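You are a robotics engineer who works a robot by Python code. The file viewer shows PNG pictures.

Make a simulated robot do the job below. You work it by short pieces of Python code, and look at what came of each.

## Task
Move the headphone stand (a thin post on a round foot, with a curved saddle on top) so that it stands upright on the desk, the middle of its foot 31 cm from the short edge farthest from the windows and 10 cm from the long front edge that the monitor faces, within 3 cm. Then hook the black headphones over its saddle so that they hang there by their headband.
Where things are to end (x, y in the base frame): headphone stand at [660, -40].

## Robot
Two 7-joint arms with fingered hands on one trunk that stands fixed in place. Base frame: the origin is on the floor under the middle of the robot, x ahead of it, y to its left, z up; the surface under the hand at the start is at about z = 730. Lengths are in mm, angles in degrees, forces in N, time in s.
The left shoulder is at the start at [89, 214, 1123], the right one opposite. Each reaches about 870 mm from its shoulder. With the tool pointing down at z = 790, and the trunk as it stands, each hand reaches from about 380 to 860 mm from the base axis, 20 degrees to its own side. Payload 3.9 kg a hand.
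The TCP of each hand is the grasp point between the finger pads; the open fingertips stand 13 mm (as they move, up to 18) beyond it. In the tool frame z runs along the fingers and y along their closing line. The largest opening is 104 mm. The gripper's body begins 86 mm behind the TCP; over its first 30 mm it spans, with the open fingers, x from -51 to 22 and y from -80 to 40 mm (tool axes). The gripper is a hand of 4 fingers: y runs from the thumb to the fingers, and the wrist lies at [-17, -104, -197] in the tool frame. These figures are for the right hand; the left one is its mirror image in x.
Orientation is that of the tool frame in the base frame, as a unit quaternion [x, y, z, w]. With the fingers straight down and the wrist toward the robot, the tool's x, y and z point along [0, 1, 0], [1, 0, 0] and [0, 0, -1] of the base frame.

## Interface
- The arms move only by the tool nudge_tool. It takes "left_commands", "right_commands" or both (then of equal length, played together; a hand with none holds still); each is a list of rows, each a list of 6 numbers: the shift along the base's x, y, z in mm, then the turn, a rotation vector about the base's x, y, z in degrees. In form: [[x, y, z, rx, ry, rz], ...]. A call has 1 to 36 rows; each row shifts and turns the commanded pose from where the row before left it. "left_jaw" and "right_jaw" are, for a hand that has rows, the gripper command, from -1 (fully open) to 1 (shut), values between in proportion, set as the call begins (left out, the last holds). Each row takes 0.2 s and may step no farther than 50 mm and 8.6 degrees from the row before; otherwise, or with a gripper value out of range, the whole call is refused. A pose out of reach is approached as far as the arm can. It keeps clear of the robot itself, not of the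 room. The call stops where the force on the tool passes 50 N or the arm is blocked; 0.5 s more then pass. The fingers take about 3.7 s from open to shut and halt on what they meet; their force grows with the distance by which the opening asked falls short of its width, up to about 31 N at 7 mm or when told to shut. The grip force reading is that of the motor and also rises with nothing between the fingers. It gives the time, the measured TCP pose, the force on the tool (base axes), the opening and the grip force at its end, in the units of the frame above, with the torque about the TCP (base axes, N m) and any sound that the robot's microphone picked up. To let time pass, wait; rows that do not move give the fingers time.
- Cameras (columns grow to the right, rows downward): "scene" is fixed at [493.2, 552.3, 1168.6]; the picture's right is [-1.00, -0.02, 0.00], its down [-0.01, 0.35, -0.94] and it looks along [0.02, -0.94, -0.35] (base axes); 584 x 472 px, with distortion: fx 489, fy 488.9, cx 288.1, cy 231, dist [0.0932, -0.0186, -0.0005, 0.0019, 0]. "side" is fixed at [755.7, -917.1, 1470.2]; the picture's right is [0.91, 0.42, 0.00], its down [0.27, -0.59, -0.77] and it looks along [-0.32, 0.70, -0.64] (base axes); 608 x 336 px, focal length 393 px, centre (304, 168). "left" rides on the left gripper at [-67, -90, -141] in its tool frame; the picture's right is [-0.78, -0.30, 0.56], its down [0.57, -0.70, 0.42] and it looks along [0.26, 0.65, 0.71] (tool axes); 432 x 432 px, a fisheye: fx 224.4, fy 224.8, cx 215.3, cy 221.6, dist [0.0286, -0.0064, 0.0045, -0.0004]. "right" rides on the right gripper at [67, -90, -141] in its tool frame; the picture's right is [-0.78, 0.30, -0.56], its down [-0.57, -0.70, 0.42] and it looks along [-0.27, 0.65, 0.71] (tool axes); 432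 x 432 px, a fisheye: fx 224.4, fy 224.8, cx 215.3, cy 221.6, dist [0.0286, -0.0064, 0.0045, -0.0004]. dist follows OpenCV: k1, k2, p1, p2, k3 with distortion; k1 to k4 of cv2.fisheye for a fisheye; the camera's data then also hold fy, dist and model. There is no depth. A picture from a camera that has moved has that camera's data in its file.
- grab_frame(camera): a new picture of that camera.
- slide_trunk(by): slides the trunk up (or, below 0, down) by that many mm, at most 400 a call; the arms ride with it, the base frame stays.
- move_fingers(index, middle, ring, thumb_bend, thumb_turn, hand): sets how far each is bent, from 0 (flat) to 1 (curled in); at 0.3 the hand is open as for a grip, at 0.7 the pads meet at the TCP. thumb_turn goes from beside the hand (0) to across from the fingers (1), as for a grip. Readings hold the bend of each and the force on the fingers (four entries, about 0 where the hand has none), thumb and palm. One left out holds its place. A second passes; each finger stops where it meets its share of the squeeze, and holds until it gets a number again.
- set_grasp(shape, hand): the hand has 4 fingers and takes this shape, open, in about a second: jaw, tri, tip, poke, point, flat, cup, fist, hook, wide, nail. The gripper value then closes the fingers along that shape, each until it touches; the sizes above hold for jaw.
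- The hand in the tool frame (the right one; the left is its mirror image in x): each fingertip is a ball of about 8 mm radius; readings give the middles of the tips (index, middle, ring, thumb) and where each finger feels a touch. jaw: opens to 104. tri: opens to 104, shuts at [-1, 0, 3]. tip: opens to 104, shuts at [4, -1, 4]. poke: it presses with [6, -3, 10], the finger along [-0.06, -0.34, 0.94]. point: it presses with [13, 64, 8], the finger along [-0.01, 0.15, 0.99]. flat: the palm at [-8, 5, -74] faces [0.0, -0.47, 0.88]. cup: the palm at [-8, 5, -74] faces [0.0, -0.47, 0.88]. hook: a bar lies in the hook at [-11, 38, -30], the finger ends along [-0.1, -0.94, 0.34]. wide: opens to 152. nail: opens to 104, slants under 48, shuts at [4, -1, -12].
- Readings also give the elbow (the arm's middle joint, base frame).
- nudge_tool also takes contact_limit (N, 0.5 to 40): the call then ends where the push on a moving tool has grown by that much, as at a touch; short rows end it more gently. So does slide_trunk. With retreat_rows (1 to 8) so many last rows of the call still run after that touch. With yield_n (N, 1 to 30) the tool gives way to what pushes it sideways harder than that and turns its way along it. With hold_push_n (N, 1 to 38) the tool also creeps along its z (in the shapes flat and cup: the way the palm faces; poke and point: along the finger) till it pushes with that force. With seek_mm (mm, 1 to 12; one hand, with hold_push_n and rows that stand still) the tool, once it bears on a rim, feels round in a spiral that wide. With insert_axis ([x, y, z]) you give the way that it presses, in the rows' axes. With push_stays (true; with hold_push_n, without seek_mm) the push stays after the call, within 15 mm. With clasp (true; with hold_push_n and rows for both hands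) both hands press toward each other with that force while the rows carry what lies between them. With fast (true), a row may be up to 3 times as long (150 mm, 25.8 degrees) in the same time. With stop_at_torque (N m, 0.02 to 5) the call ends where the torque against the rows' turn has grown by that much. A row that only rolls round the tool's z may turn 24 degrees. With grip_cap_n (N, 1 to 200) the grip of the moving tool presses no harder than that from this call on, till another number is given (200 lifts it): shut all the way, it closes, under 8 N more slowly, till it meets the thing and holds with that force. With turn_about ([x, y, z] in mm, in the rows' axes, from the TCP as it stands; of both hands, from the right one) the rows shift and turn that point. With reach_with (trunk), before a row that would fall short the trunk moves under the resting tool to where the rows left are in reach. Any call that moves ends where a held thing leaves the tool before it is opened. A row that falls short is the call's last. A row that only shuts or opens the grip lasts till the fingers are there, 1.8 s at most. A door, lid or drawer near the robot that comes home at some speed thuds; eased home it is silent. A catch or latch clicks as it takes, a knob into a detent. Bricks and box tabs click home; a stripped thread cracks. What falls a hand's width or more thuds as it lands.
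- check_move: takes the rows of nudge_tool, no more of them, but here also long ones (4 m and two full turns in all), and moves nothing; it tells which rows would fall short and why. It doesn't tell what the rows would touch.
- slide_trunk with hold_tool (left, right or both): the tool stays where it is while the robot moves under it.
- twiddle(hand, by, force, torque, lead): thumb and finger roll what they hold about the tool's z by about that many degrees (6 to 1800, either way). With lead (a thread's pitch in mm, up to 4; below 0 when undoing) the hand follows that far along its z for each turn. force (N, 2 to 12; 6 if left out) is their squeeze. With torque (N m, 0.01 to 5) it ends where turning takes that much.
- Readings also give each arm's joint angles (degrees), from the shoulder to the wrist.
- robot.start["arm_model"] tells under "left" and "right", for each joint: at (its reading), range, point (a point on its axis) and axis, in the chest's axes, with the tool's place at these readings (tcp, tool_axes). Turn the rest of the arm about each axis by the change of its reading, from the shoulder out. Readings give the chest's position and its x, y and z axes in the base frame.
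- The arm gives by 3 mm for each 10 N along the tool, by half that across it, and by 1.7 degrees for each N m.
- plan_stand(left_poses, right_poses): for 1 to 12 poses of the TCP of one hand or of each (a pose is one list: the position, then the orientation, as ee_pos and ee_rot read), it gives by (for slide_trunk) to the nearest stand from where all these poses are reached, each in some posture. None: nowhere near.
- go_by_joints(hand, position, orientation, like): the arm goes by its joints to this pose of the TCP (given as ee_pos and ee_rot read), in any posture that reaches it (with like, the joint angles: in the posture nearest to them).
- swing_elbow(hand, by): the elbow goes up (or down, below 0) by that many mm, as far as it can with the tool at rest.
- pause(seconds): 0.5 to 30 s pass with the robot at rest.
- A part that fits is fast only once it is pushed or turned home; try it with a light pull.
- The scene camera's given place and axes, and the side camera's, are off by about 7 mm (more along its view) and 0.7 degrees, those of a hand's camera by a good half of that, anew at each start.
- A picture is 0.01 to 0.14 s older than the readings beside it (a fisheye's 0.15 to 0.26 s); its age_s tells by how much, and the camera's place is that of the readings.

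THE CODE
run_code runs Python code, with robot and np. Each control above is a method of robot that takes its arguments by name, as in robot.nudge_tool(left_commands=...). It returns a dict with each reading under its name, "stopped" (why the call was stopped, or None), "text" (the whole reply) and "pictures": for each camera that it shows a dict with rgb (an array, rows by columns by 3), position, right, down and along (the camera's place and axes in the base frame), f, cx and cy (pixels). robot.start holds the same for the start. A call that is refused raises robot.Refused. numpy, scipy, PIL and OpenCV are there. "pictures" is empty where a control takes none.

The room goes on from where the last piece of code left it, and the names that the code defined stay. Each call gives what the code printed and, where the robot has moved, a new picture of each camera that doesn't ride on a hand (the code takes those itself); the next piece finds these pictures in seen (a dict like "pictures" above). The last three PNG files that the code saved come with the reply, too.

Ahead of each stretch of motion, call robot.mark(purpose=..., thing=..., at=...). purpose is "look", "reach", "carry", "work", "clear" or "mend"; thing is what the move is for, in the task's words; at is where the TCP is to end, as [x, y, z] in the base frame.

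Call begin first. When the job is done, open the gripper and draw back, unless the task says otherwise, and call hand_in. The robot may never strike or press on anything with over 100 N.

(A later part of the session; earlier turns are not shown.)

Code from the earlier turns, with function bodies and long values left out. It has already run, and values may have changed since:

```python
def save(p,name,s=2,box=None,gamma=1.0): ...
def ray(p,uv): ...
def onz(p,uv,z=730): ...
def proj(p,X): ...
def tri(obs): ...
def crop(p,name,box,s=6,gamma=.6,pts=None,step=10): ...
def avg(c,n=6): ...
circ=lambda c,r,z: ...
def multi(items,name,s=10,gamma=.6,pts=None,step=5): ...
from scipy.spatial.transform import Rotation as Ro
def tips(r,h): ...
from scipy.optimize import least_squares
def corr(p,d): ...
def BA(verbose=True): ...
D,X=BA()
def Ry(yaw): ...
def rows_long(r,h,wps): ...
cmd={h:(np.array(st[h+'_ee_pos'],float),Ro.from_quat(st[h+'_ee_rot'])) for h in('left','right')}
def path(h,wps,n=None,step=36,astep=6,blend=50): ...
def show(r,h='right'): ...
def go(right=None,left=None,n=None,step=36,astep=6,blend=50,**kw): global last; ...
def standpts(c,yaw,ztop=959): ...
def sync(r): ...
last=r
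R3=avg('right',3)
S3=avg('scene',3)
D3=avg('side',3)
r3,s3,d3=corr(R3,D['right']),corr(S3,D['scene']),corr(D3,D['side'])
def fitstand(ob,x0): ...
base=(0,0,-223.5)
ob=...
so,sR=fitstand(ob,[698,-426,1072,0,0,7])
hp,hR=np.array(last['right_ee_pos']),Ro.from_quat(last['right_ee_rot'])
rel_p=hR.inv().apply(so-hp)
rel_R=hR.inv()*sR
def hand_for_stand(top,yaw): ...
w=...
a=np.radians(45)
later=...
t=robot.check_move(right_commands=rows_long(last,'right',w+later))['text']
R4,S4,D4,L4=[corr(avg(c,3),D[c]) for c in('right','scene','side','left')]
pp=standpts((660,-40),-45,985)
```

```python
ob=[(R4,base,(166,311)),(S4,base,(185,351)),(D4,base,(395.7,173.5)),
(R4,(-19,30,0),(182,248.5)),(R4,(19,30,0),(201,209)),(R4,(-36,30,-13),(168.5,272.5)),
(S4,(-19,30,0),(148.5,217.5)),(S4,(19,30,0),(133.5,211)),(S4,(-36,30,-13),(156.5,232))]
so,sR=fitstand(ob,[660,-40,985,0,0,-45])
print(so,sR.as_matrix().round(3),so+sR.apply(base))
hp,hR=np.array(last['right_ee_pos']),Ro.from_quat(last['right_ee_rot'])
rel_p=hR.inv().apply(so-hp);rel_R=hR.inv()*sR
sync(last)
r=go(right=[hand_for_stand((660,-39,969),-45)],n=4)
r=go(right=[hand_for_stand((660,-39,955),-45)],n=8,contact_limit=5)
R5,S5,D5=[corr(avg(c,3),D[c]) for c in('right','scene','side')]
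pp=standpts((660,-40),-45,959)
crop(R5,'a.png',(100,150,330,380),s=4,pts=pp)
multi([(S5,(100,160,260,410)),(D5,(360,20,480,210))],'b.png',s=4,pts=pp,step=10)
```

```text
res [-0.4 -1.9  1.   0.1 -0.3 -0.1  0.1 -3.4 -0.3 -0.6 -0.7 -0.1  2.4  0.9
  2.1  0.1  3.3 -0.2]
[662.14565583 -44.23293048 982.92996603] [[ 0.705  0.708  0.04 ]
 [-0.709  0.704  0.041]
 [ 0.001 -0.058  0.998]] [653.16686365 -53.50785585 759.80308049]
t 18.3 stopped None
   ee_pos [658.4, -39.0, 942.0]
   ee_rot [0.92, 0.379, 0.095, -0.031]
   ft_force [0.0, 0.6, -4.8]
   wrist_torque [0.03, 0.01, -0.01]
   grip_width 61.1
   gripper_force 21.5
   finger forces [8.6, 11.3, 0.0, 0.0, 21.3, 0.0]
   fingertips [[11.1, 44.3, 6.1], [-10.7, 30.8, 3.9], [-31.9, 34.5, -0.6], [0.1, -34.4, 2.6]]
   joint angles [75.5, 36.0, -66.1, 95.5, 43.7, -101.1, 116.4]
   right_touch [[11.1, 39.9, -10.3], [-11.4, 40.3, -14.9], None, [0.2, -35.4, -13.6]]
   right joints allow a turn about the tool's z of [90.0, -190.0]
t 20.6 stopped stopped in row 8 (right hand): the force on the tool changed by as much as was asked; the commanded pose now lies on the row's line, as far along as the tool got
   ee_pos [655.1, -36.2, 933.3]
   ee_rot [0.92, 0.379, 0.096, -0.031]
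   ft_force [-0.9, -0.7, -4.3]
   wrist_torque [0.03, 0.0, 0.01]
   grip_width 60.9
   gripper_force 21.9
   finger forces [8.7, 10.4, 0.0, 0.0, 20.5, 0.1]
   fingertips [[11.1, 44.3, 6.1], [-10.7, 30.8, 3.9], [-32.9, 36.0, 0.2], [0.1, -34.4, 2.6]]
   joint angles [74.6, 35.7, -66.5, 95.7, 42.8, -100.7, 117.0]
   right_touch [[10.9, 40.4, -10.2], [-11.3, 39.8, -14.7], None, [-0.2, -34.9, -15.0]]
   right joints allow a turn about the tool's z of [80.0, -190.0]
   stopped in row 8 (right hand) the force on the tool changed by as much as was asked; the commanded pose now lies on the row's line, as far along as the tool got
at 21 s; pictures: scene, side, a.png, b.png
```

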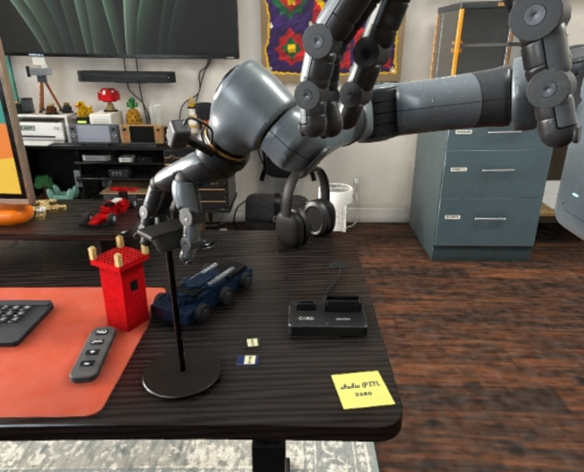

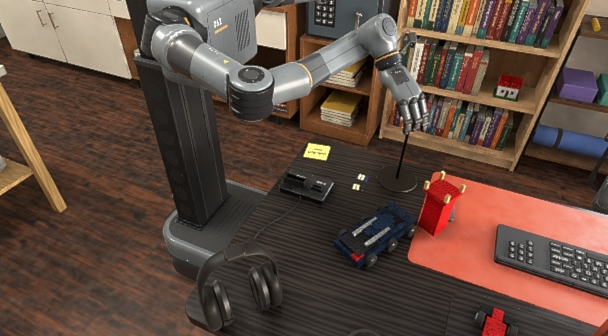

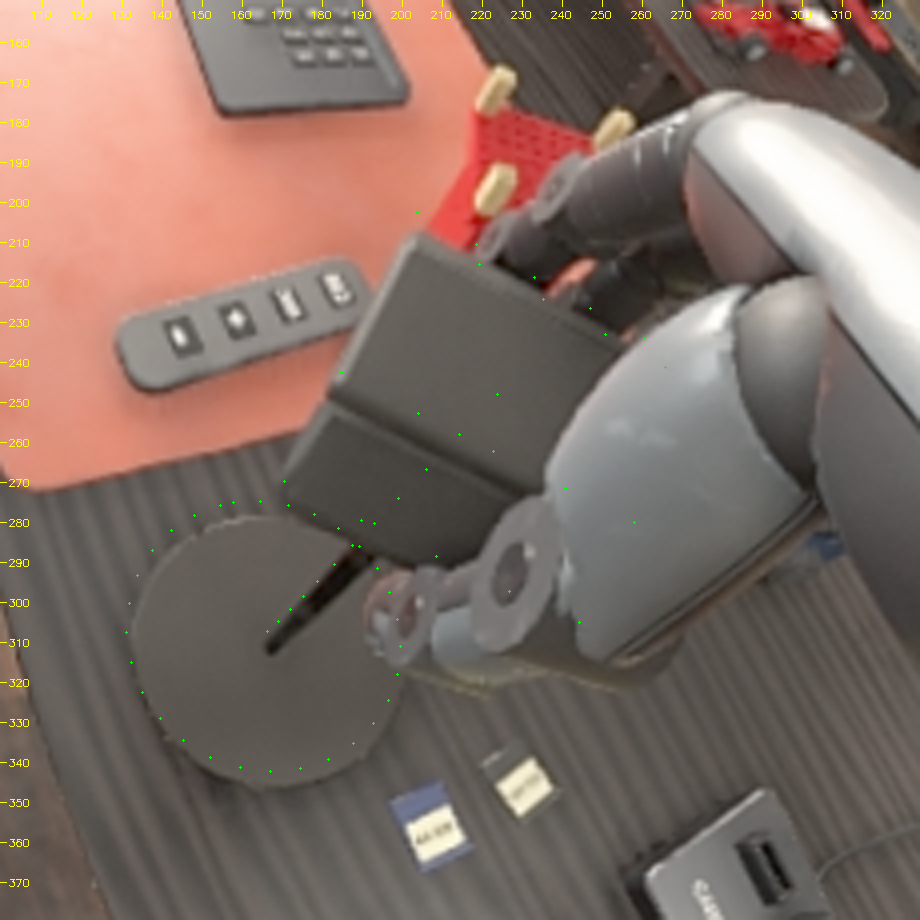

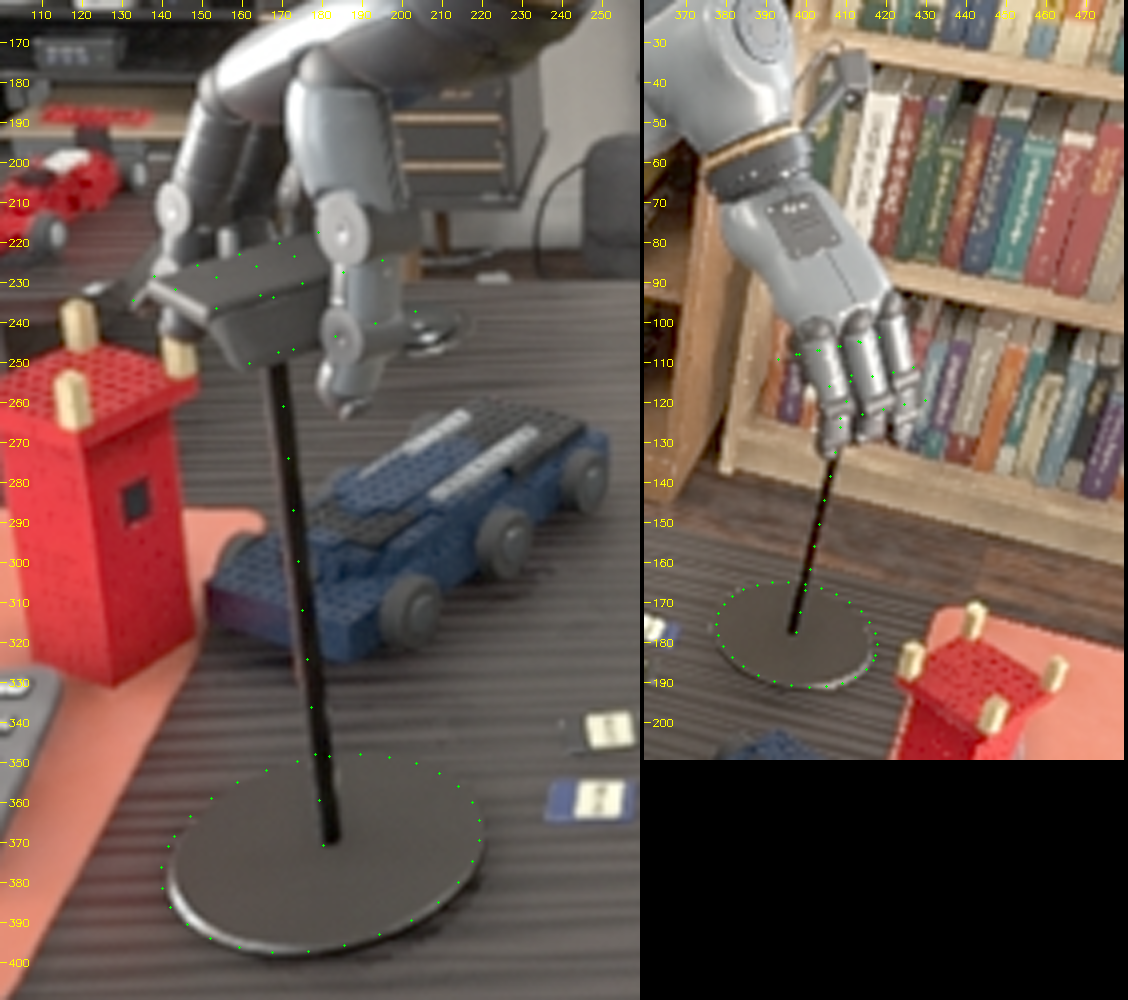

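```python
r=robot.nudge_tool(right_commands=[[0,0,-1.3,0,0,0]]);print(r['right_ft_force'],r['right_ee_pos'])
robot.mark(purpose='clear',thing='headphone stand',at=[652,-40,1010])
r=robot.nudge_tool(right_commands=[[0]*6],right_jaw=-1);show(r);last=r;sync(r)
R5,S5,D5=[corr(avg(c,3),D[c]) for c in('right','scene','side')]
crop(R5,'a.png',(100,150,330,380),s=4,pts=pp)
multi([(S5,(100,160,260,410)),(D5,(360,20,480,210))],'b.png',s=4,pts=pp,step=10)
```

```text
[0.0, -0.8, -1.3] [654.4, -34.8, 933.4]
t 25.3 stopped None
   ee_pos [654.4, -34.5, 933.0]
   ee_rot [0.92, 0.379, 0.097, -0.03]
   ft_force [0.0, -0.1, -0.6]
   wrist_torque [-0.01, 0.04, 0.02]
   grip_width 96.2
   gripper_force 0.0
   finger forces [0.0, 0.1, 0.0, 0.0, 0.0, 0.0]
   fingertips [[12.5, 59.4, 2.8], [-11.1, 60.3, 4.4], [-34.7, 59.5, 1.1], [-0.2, -59.9, 1.5]]
   joint angles [74.5, 35.6, -66.5, 95.7, 42.7, -100.7, 117.1]
   left_mean force [-0.01, 0.17, 0.15]
   right_mean force [-0.17, -0.2, -0.36]
   right joints allow a turn about the tool's z of [80.0, -190.0]
at 27 s; pictures: scene, side, a.png, b.png
```

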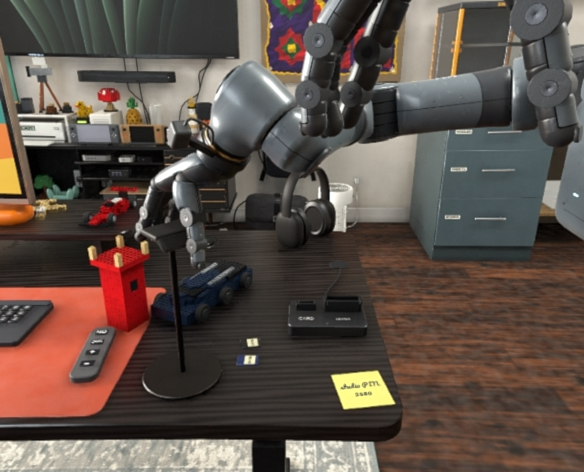

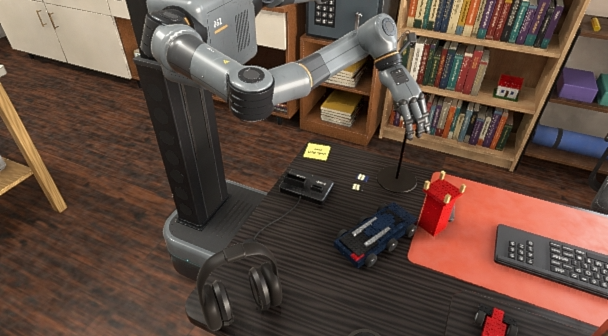

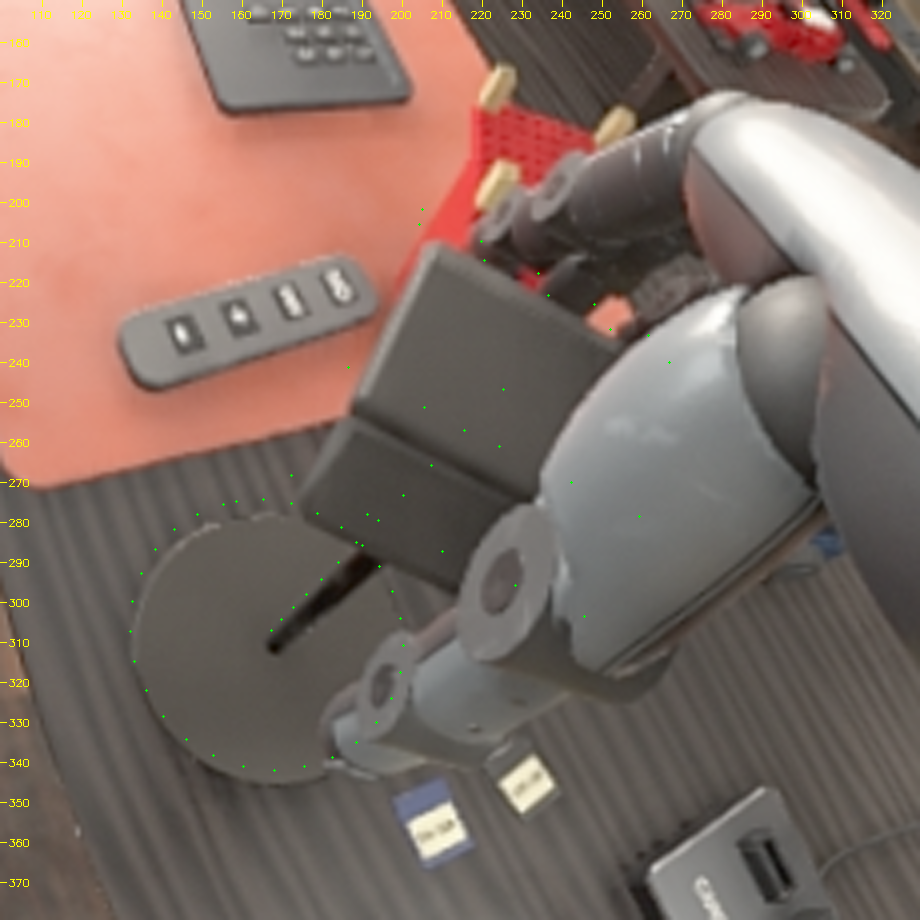

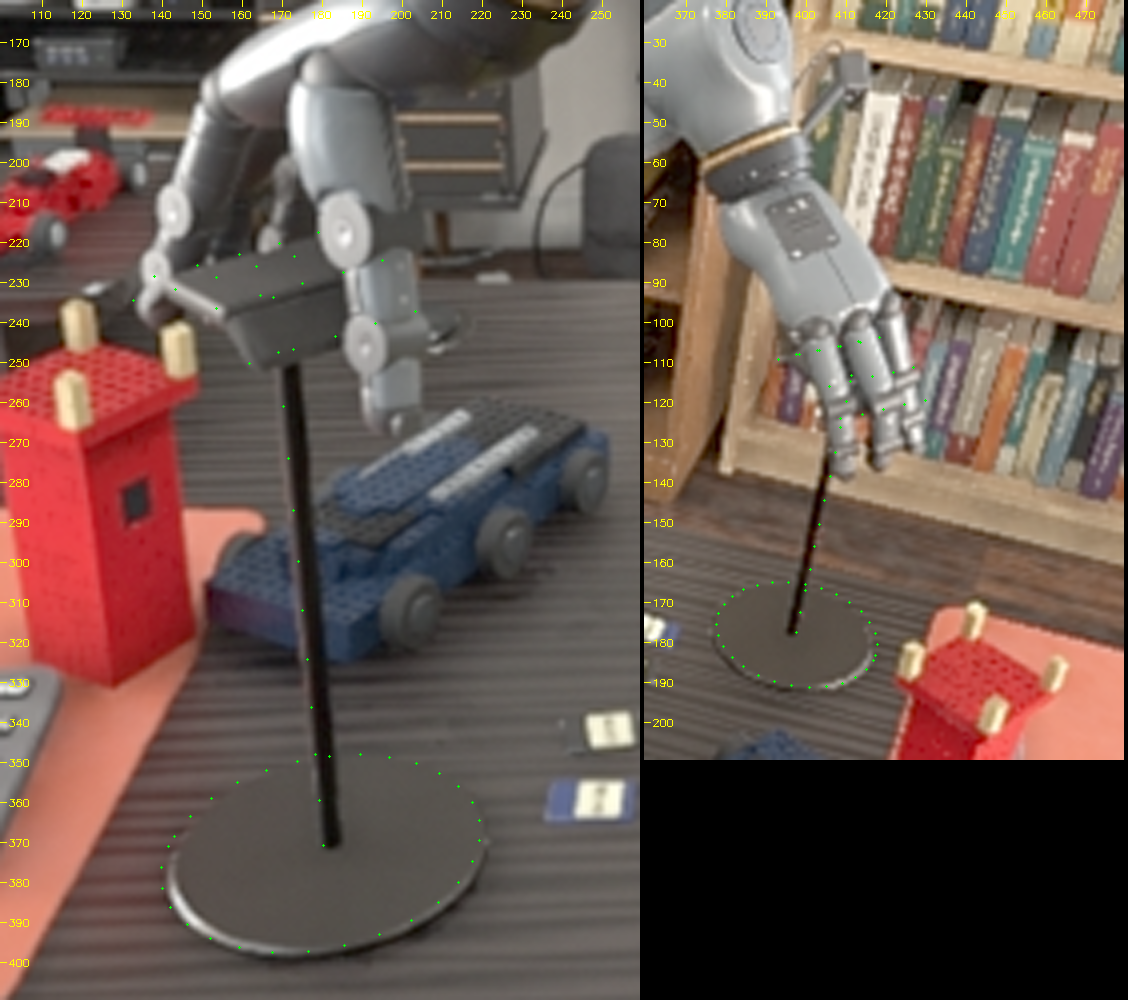

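```python
hR=cmd['right'][1]
w=[((652,-38,1025),hR),((500,-470,1000),Ry(-42.2)),((468,-563.6,965),Ry(-42.2))]
rows=path('right',w,step=40,blend=30);print(len(rows),(cmd['right'][0]+np.cumsum(np.array(rows)[:,:3],0))[:6].round(),last['right_elbow'])
t=robot.check_move(right_commands=rows)['text'];print(t);assert 'every row' in t
robot.mark(purpose='reach',thing='black headphones',at=[468,-564,906])
r=go(right=w,step=40,blend=30)
R6,S6,D6,L6=[corr(avg(c,3),D[c]) for c in('right','scene','side','left')]
bp=np.array([X[k] for k in('b1','b2','b3','b4')])
crop(R6,'a.png',(60,170,320,432),s=4,pts=bp)
pp=standpts((657,-40),-45,959)
multi([(S6,(125,205,215,275)),(D6,(380,90,450,140)),(L6,(235,100,300,150))],'b.png',s=7,pts=pp,step=5)
```

```text
19 [[ 654.  -35.  946.]
 [ 653.  -36.  972.]
 [ 652.  -39. 1008.]
 [ 644.  -61. 1023.]
 [ 631.  -97. 1022.]
 [ 619. -133. 1020.]] [366.9, -299.1, 1068.7]
every row is in reach
right fingertips at the last pose, as now bent (base frame): [[522.0, -596.0, 959.0], [508.0, -614.0, 958.0], [492.0, -632.0, 961.0], [426.0, -525.0, 961.0]]
t 33.6 stopped None
   ee_pos [471.2, -563.7, 964.3]
   ee_rot [0.914, 0.406, 0.001, -0.002]
   ft_force [0.2, -0.9, -0.4]
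   wrist_torque [0.01, 0.01, -0.01]
   grip_width 96.2
   gripper_force 0.1
   finger forces [0.1, 0.0, 0.0, 0.0, 0.1, 0.1]
   fingertips [[12.5, 59.4, 2.8], [-11.1, 60.3, 4.4], [-34.7, 59.5, 1.1], [-0.2, -59.9, 1.5]]
   joint angles [42.9, 128.1, -59.3, 120.6, 76.9, -47.2, 69.5]
   right joints allow a turn about the tool's z of [130.0, -150.0]
at 36 s; pictures: scene, side, a.png, b.png
```

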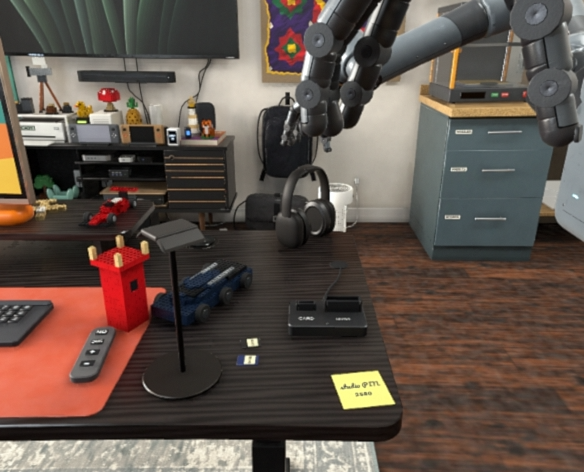

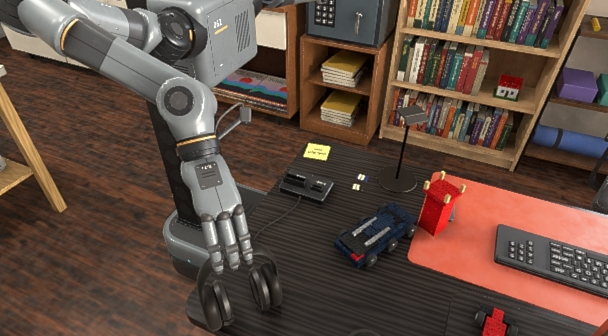

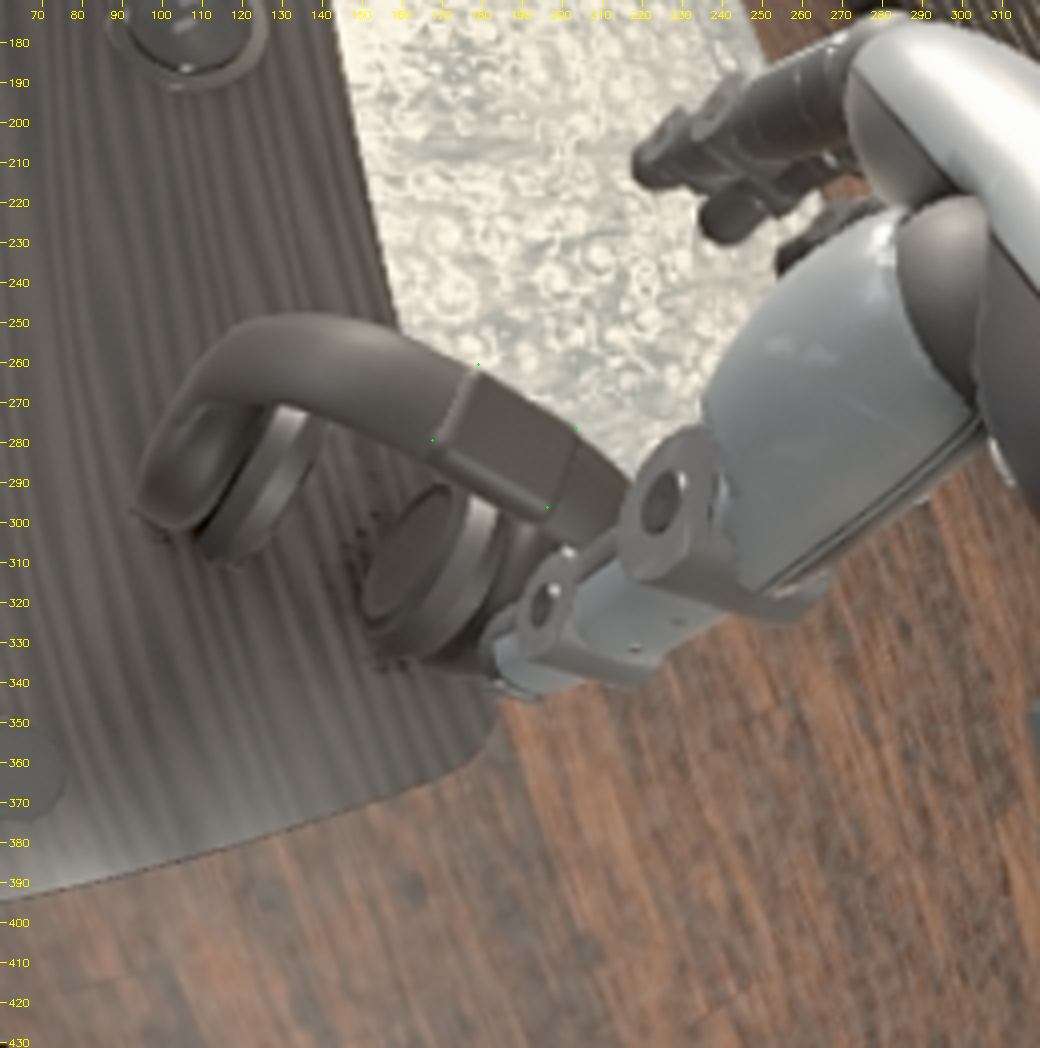

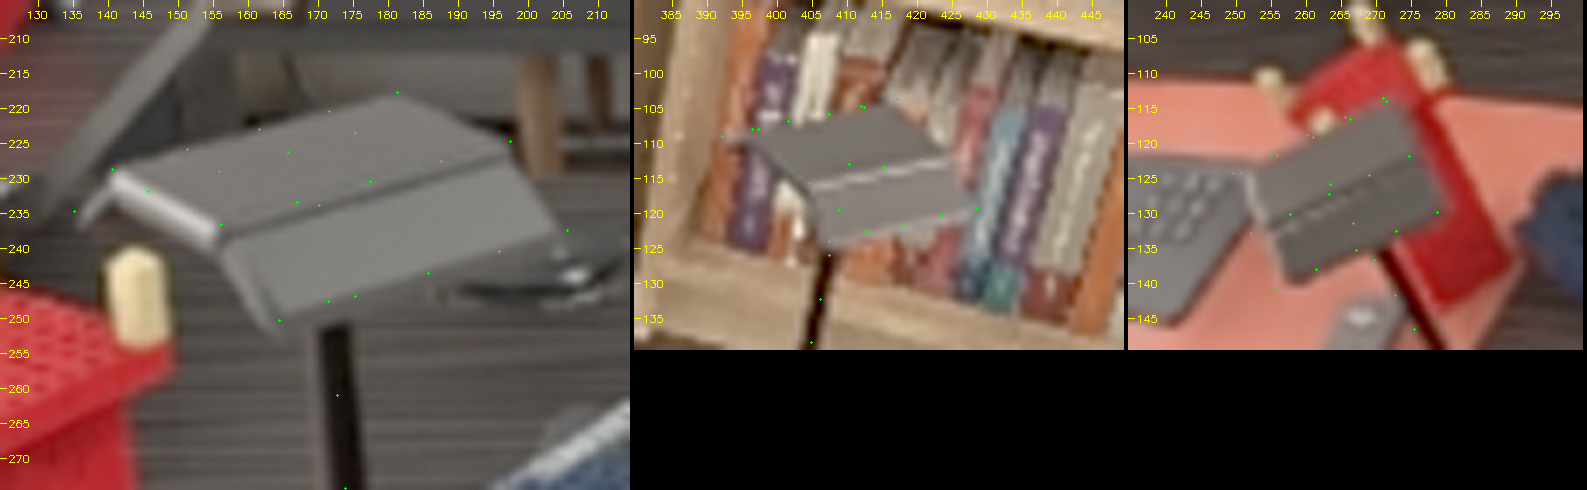

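```python
r=robot.set_grasp(shape='tri',hand='right');print(r['right_fingertips']);sync(r)
r=go(right=[((468.3,-563.4,935),Ry(-42.2)),((468.3,-563.4,907),Ry(-42.2))],n=7,blend=12,right_jaw=-0.05)
R7=corr(avg('right',3),D['right'])
crop(R7,'a.png',(60,170,320,432),s=4,pts=bp)
print(tips(r,'right').round(1))
```

```text
[[12.5, 59.4, 2.8], [-11.1, 60.3, 4.4], [-30.1, -7.3, -51.3], [-0.2, -59.9, 1.5]]
t 40.9 stopped None
   ee_pos [468.0, -565.4, 905.2]
   ee_rot [0.914, 0.406, 0.001, -0.002]
   ft_force [-0.8, 0.9, 0.0]
   wrist_torque [-0.02, 0.01, -0.04]
   grip_width 53.2
   gripper_force 0.0
   finger forces [0.0, 0.0, 0.0, 0.0, 0.1, 0.0]
   fingertips [[9.7, 34.6, 4.3], [-10.5, 35.1, 3.7], [-30.2, -7.8, -53.4], [-0.5, -36.4, 2.6]]
   joint angles [38.3, 124.8, -64.3, 121.0, 65.2, -41.1, 78.8]
   right joints allow a turn about the tool's z of [120.0, -20.0]
[[ 500.2 -581.4  900.8]
 [ 487.  -596.7  901.4]
 [ 442.  -582.8  958.5]
 [ 440.7 -541.4  902.7]]
at 41 s; pictures: scene, side, a.png
```

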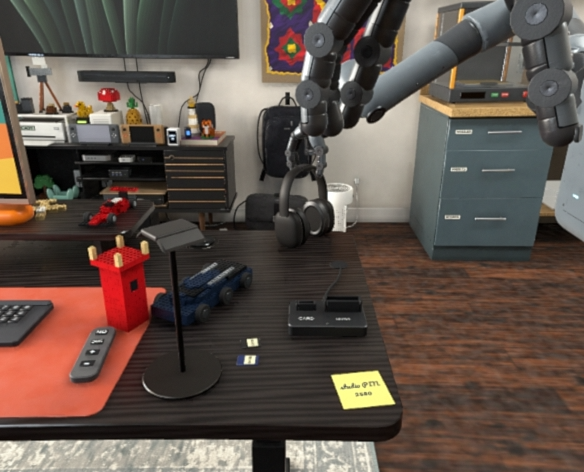

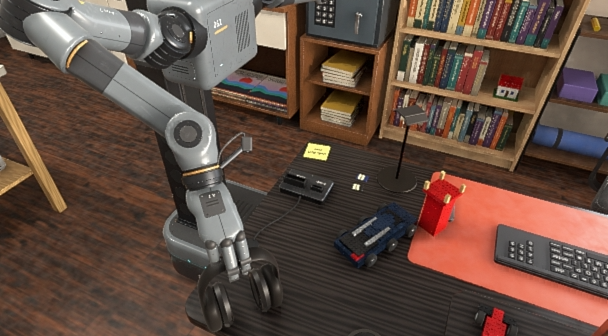

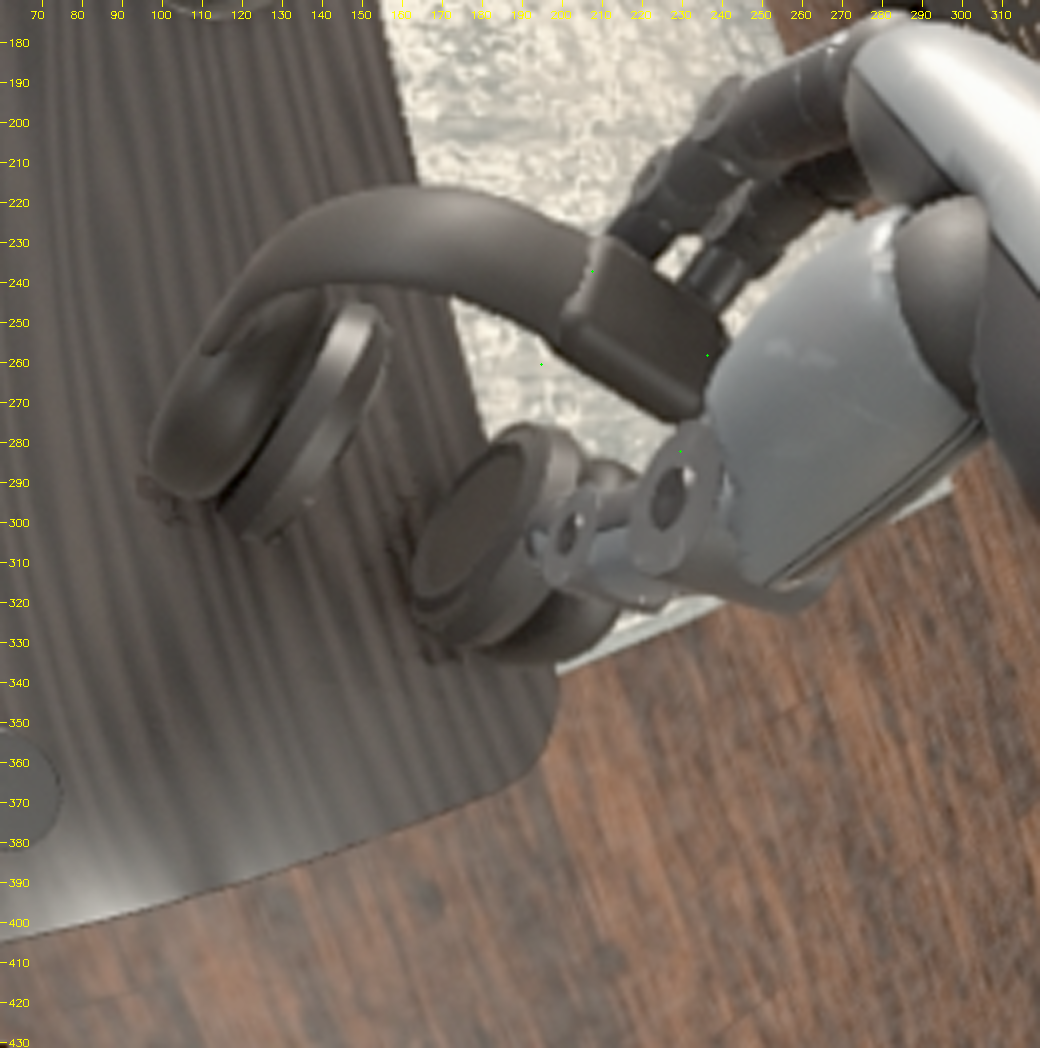

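```python
R7raw=avg('right',2);R7=corr(R7raw,D['right'])
rr=robot.grab_frame(camera='right');print([ (k,rr[k]) for k in rr if k.startswith('right_ee') or k=='time'])
pts=np.vstack([bp,tips(last,'right')])
multi([(R7,(180,205,260,325)),(R6,(155,245,225,315))],'a.png',s=8,pts=pts)
multi([(corr(avg('scene',2),D['scene']),(270,130,340,250)),(corr(avg('side',2),D['side']),(190,220,290,336))],'b.png',s=8,pts=pts)
```

```text
[]
at 41 s; pictures: a.png, b.png
```

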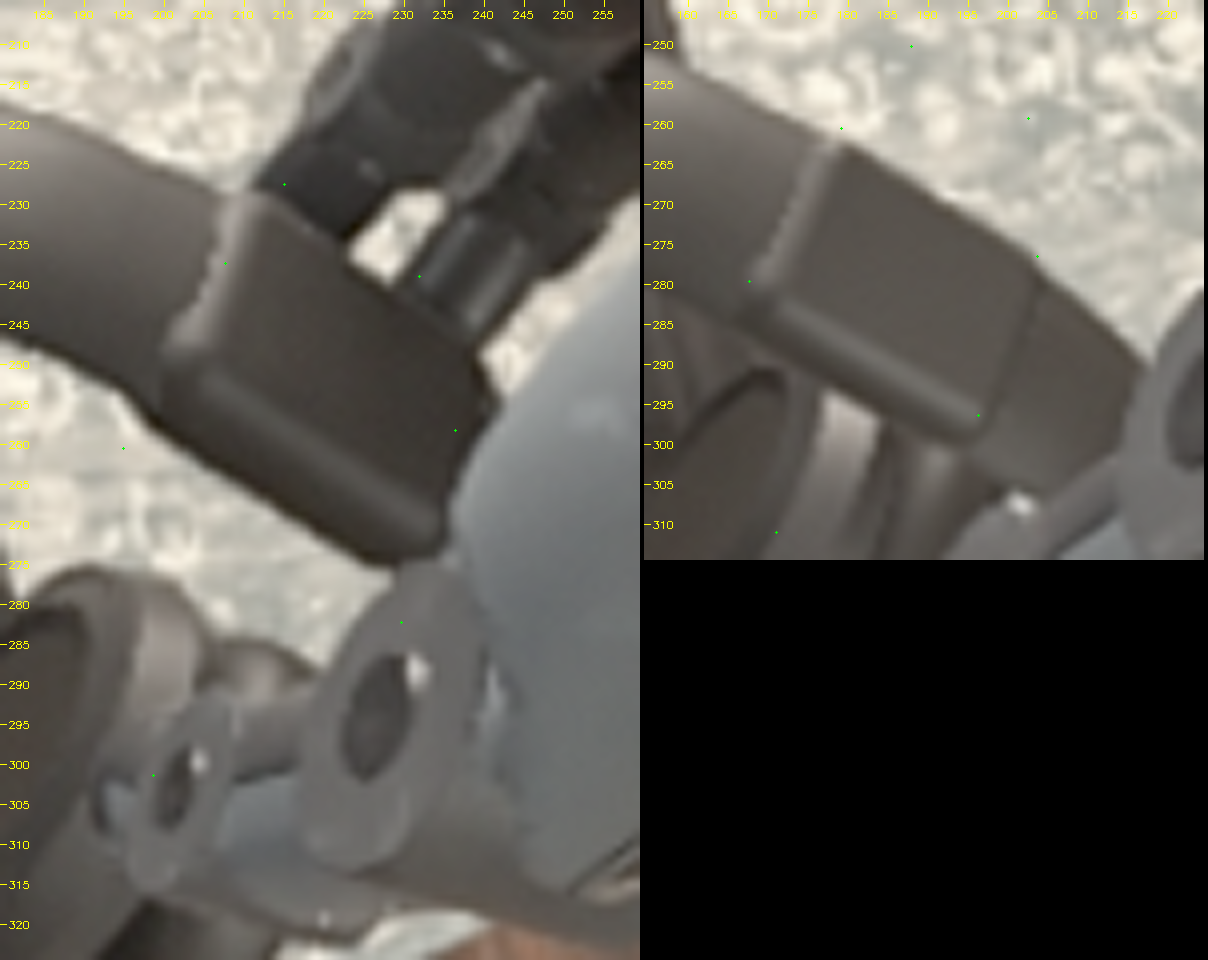

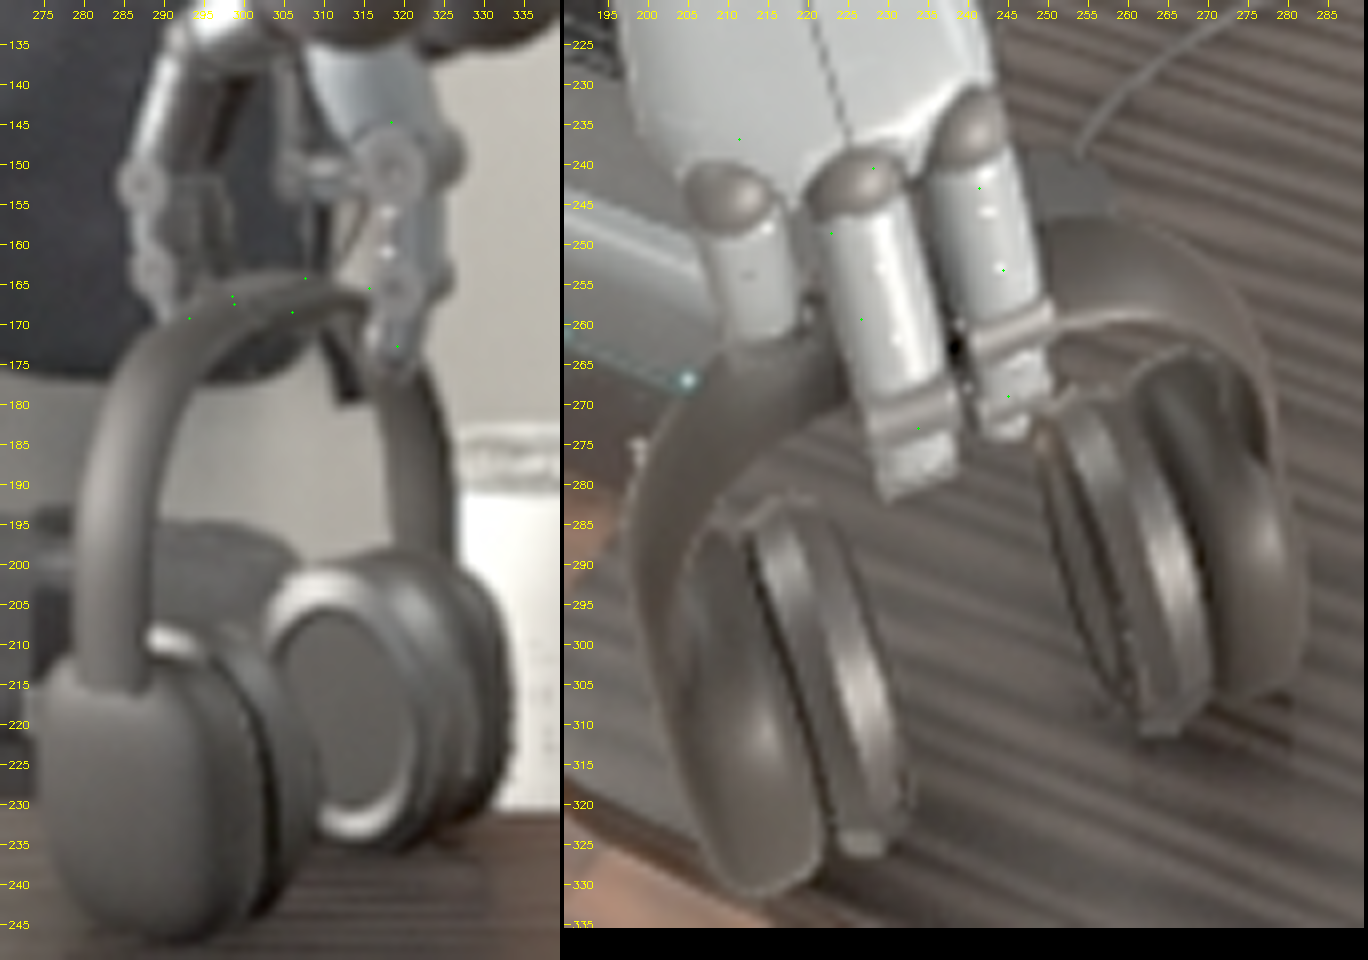

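```python
hp,hR=np.array(last['right_ee_pos']),Ro.from_quat(last['right_ee_rot'])
for nm,p,uvs in [('R6',R6,[(169.5,281.5),(179,261.5),(204,278),(197,298)]),('R7',R7,[(202.5,249),(211.5,228),(239.5,249),(234.5,271)])]:
    q=np.array([onz(p,uv,912.5) for uv in uvs]);print(nm,q.mean(0).round(1),hR.inv().apply(q-hp).round(1).tolist())
print(last['text'])
```

```text
R6 [ 466.5 -563.9  912.5] [[16.5, -14.1, -7.2], [16.6, 10.1, -7.3], [-15.8, 9.6, -7.4], [-16.7, -14.2, -7.3]]
R7 [ 475.9 -571.8  912.5] [[17.0, -1.0, -7.2], [17.0, 21.8, -7.3], [-15.0, 21.2, -7.4], [-16.7, -1.3, -7.4]]
time: 40.9
left_ee_pos: [411.3, 270.9, 1141.0]
left_ee_rot: [0.855, 0.518, -0.001, -0.001]
left_ft_force: [0.2, -0.8, 0.6]
left_wrist_torque: [0.03, -0.02, -0.01]
left_grip_width: 103.8
left_gripper_force: 0.0
left_shape: jaw
left_bend: [0.3, 0.3, 0.3, 0.3, 0.98]
left_finger forces: [0.0, 0.0, 0.0, 0.0, 0.0, 0.1]
left_fingertips: [[-12.3, 58.5, 2.9], [11.1, 59.9, 3.9], [35.3, 60.2, -0.3], [-0.7, -60.6, 1.0]]
left_joint angles: [34.5, 72.9, 20.2, 111.5, -87.4, 107.5, -172.3]
left_elbow: [191.5, 485.6, 1061.6]
right_ee_pos: [468.0, -565.4, 905.2]
right_ee_rot: [0.914, 0.406, 0.001, -0.002]
right_ft_force: [-0.8, 0.9, 0.0]
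right_wrist_torque: [-0.02, 0.01, -0.04]
right_grip_width: 53.2
right_gripper_force: 0.0
right_shape: tri
right_bend: [0.49, 0.49, 0.95, 0.5, 1.0]
right_finger forces: [0.0, 0.0, 0.0, 0.0, 0.1, 0.0]
right_fingertips: [[9.7, 34.6, 4.3], [-10.5, 35.1, 3.7], [-30.2, -7.8, -53.4], [-0.5, -36.4, 2.6]]
right_joint angles: [38.3, 124.8, -64.3, 121.0, 65.2, -41.1, 78.8]
right_elbow: [54.5, -473.0, 1232.8]
right joints allow a turn about the tool's z of: [120.0, -20.0]
trunk travel left (down, up): [-549.0, 391.0]
chest position: [-0.7, -0.1, 1094.4]
chest axes: [[1.0, 0.0, 0.0], [0.0, 1.0, 0.0], [0.0, 0.0, 1.0]]
at 41 s; pictures: none, as the robot has not moved
```

```python
e=hR.apply([0,1,0])
r=robot.nudge_tool(right_commands=[[float(2*e[0]),float(2*e[1]),0.5,0,0,0]]*2+[[0]*6]*7,right_jaw=1,grip_cap_n=18);show(r);last=r
R8=corr(avg('right',2),D['right'])
pts=tips(last,'right')
crop(R8,'a.png',(60,170,320,432),s=4,pts=pts)
multi([(corr(avg('scene',2),D['scene']),(270,130,340,250)),(corr(avg('side',2),D['side']),(190,220,290,336))],'b.png',s=8,pts=pts)
```

```text
t 43.1 stopped None
   ee_pos [470.7, -567.2, 905.1]
   ee_rot [0.914, 0.406, 0.0, -0.001]
   ft_force [-0.4, 0.7, -0.5]
   wrist_torque [0.02, -0.01, 0.04]
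   grip_width 23.6
   gripper_force 18.7
   finger forces [8.2, 8.9, 0.1, 0.1, 17.2, 0.0]
   fingertips [[8.0, 17.4, 4.8], [-10.7, 17.4, 3.8], [-30.7, -7.1, -60.4], [0.5, -22.8, 3.9]]
   joint angles [38.3, 124.0, -63.9, 120.1, 65.7, -41.4, 78.0]
   left_mean force [-0.04, -0.04, 0.09]
   right_mean force [0.21, -0.02, 0.08]
   right_touch [[7.9, 13.1, 3.8], [-11.0, 13.3, 3.3], None, [0.3, -16.4, 3.4]]
   right joints allow a turn about the tool's z of [120.0, -20.0]
at 43 s; pictures: scene, side, a.png, b.png
```

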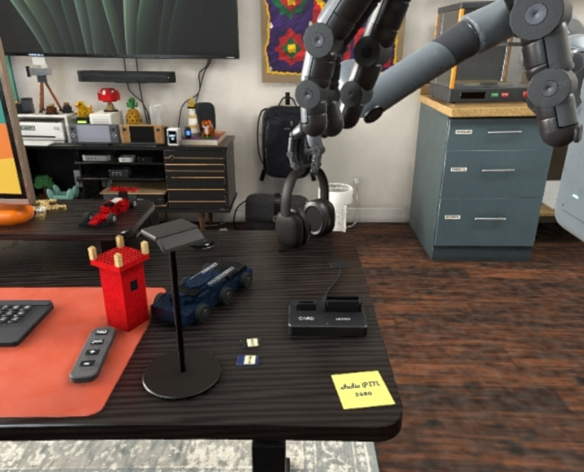

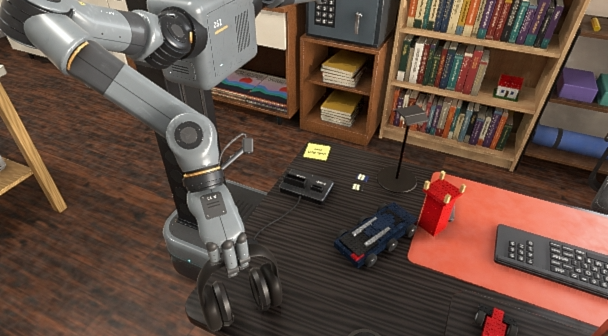

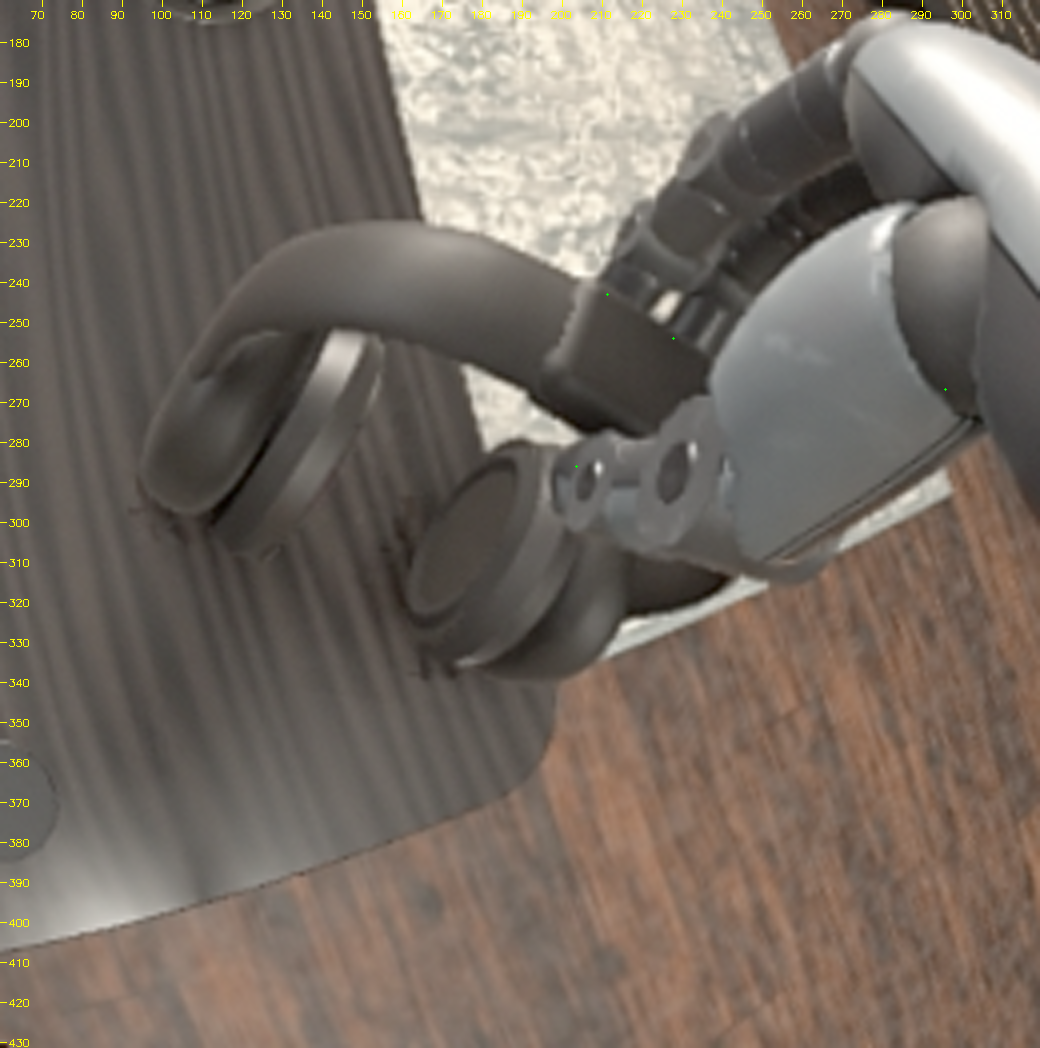

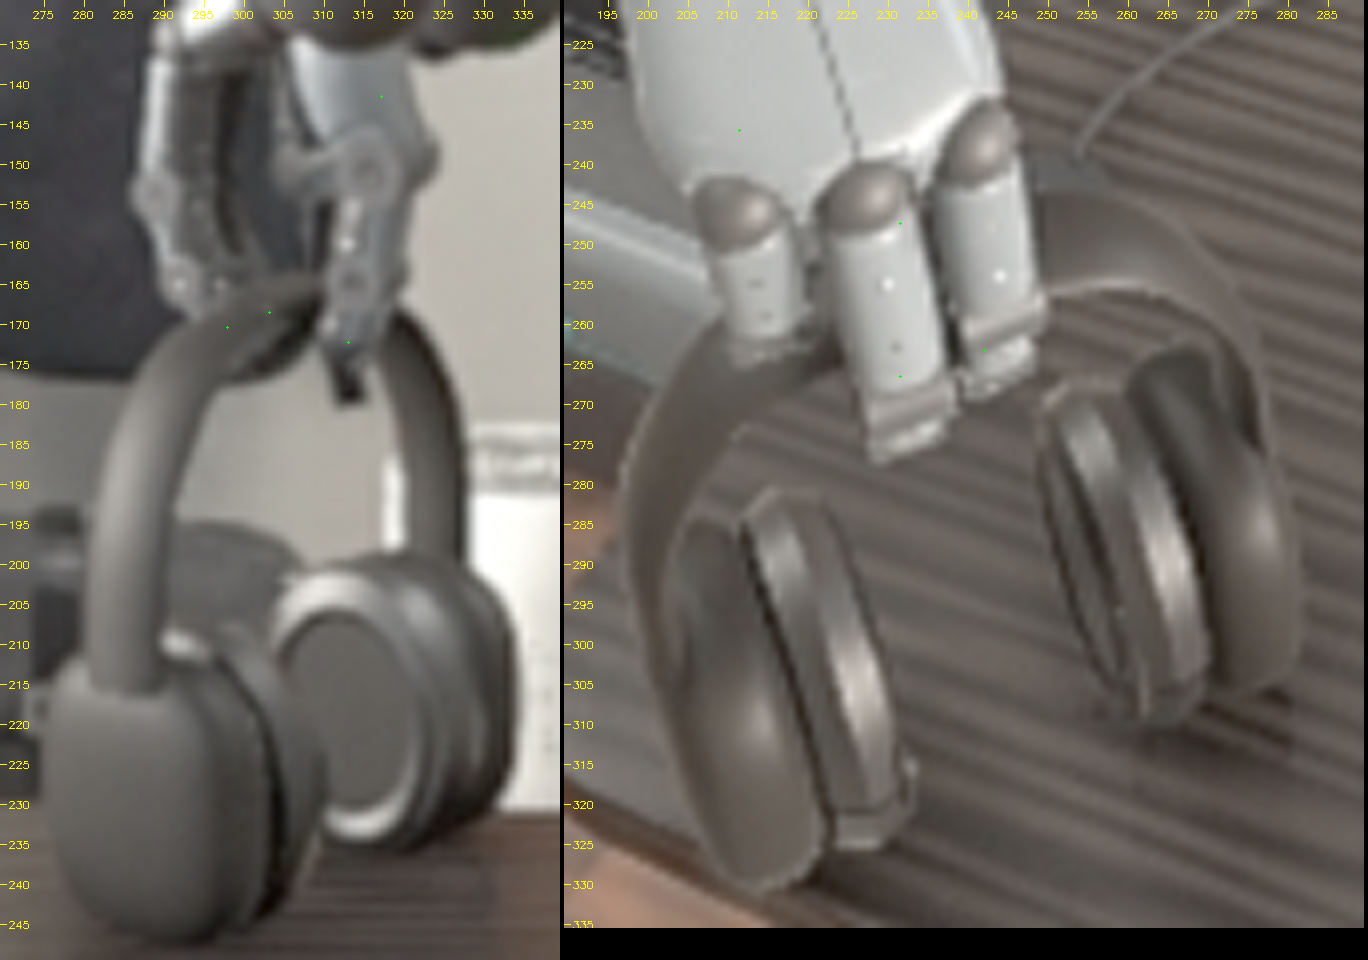

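```python
sync(last)
C=np.array([657,-39.5]);ax=np.array([np.cos(np.radians(45)),np.sin(np.radians(45))])
w=[((470.7,-567.2,960),Ry(-42.2)),((476,-550,1005),Ry(-40))]
w2=[((515,-230,1005),Ry(25)),((*(C-100*ax),990),Ry(45))]
w3=[((*C,988),Ry(45)),((*C,968),Ry(45)),((*C,1040),Ry(45))]
t=robot.check_move(right_commands=rows_long(last,'right',w+w2+w3))['text'];print(t);assert 'every row' in t
robot.mark(purpose='carry',thing='black headphones',at=[657,-39.5,970])
r=go(right=w,step=20,blend=25)
R9=corr(avg('right',2),D['right'])
pts=tips(last,'right')
crop(R9,'a.png',(60,170,320,432),s=4,pts=pts)
multi([(corr(avg('scene',2),D['scene']),(260,90,340,220)),(corr(avg('side',2),D['side']),(180,170,290,300))],'b.png',s=7,pts=pts)
```

```text
every row is in reach
right fingertips at the last pose, as now bent (base frame): [[664.0, -22.0, 1037.0], [678.0, -36.0, 1037.0], [673.0, -67.0, 1102.0], [641.0, -57.0, 1038.0]]
t 45.1 stopped None
   ee_pos [477.6, -551.1, 1006.4]
   ee_rot [0.907, 0.422, 0.001, 0.0]
   ft_force [0.6, -0.3, -2.4]
   wrist_torque [0.01, -0.02, -0.05]
   grip_width 22.7
   gripper_force 17.6
   finger forces [8.2, 8.4, 0.1, 0.0, 16.5, 0.1]
   fingertips [[8.0, 17.4, 4.8], [-10.7, 17.4, 3.8], [-29.8, -4.2, -63.6], [0.9, -23.2, 2.9]]
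   joint angles [45.3, 128.9, -53.9, 119.8, 83.4, -52.4, 63.8]
   right_touch [[7.6, 13.4, 4.0], [-11.4, 13.1, 3.7], None, [0.4, -17.2, 3.2]]
   right joints allow a turn about the tool's z of [70.0, -140.0]
at 45 s; pictures: scene, side, a.png, b.png
```

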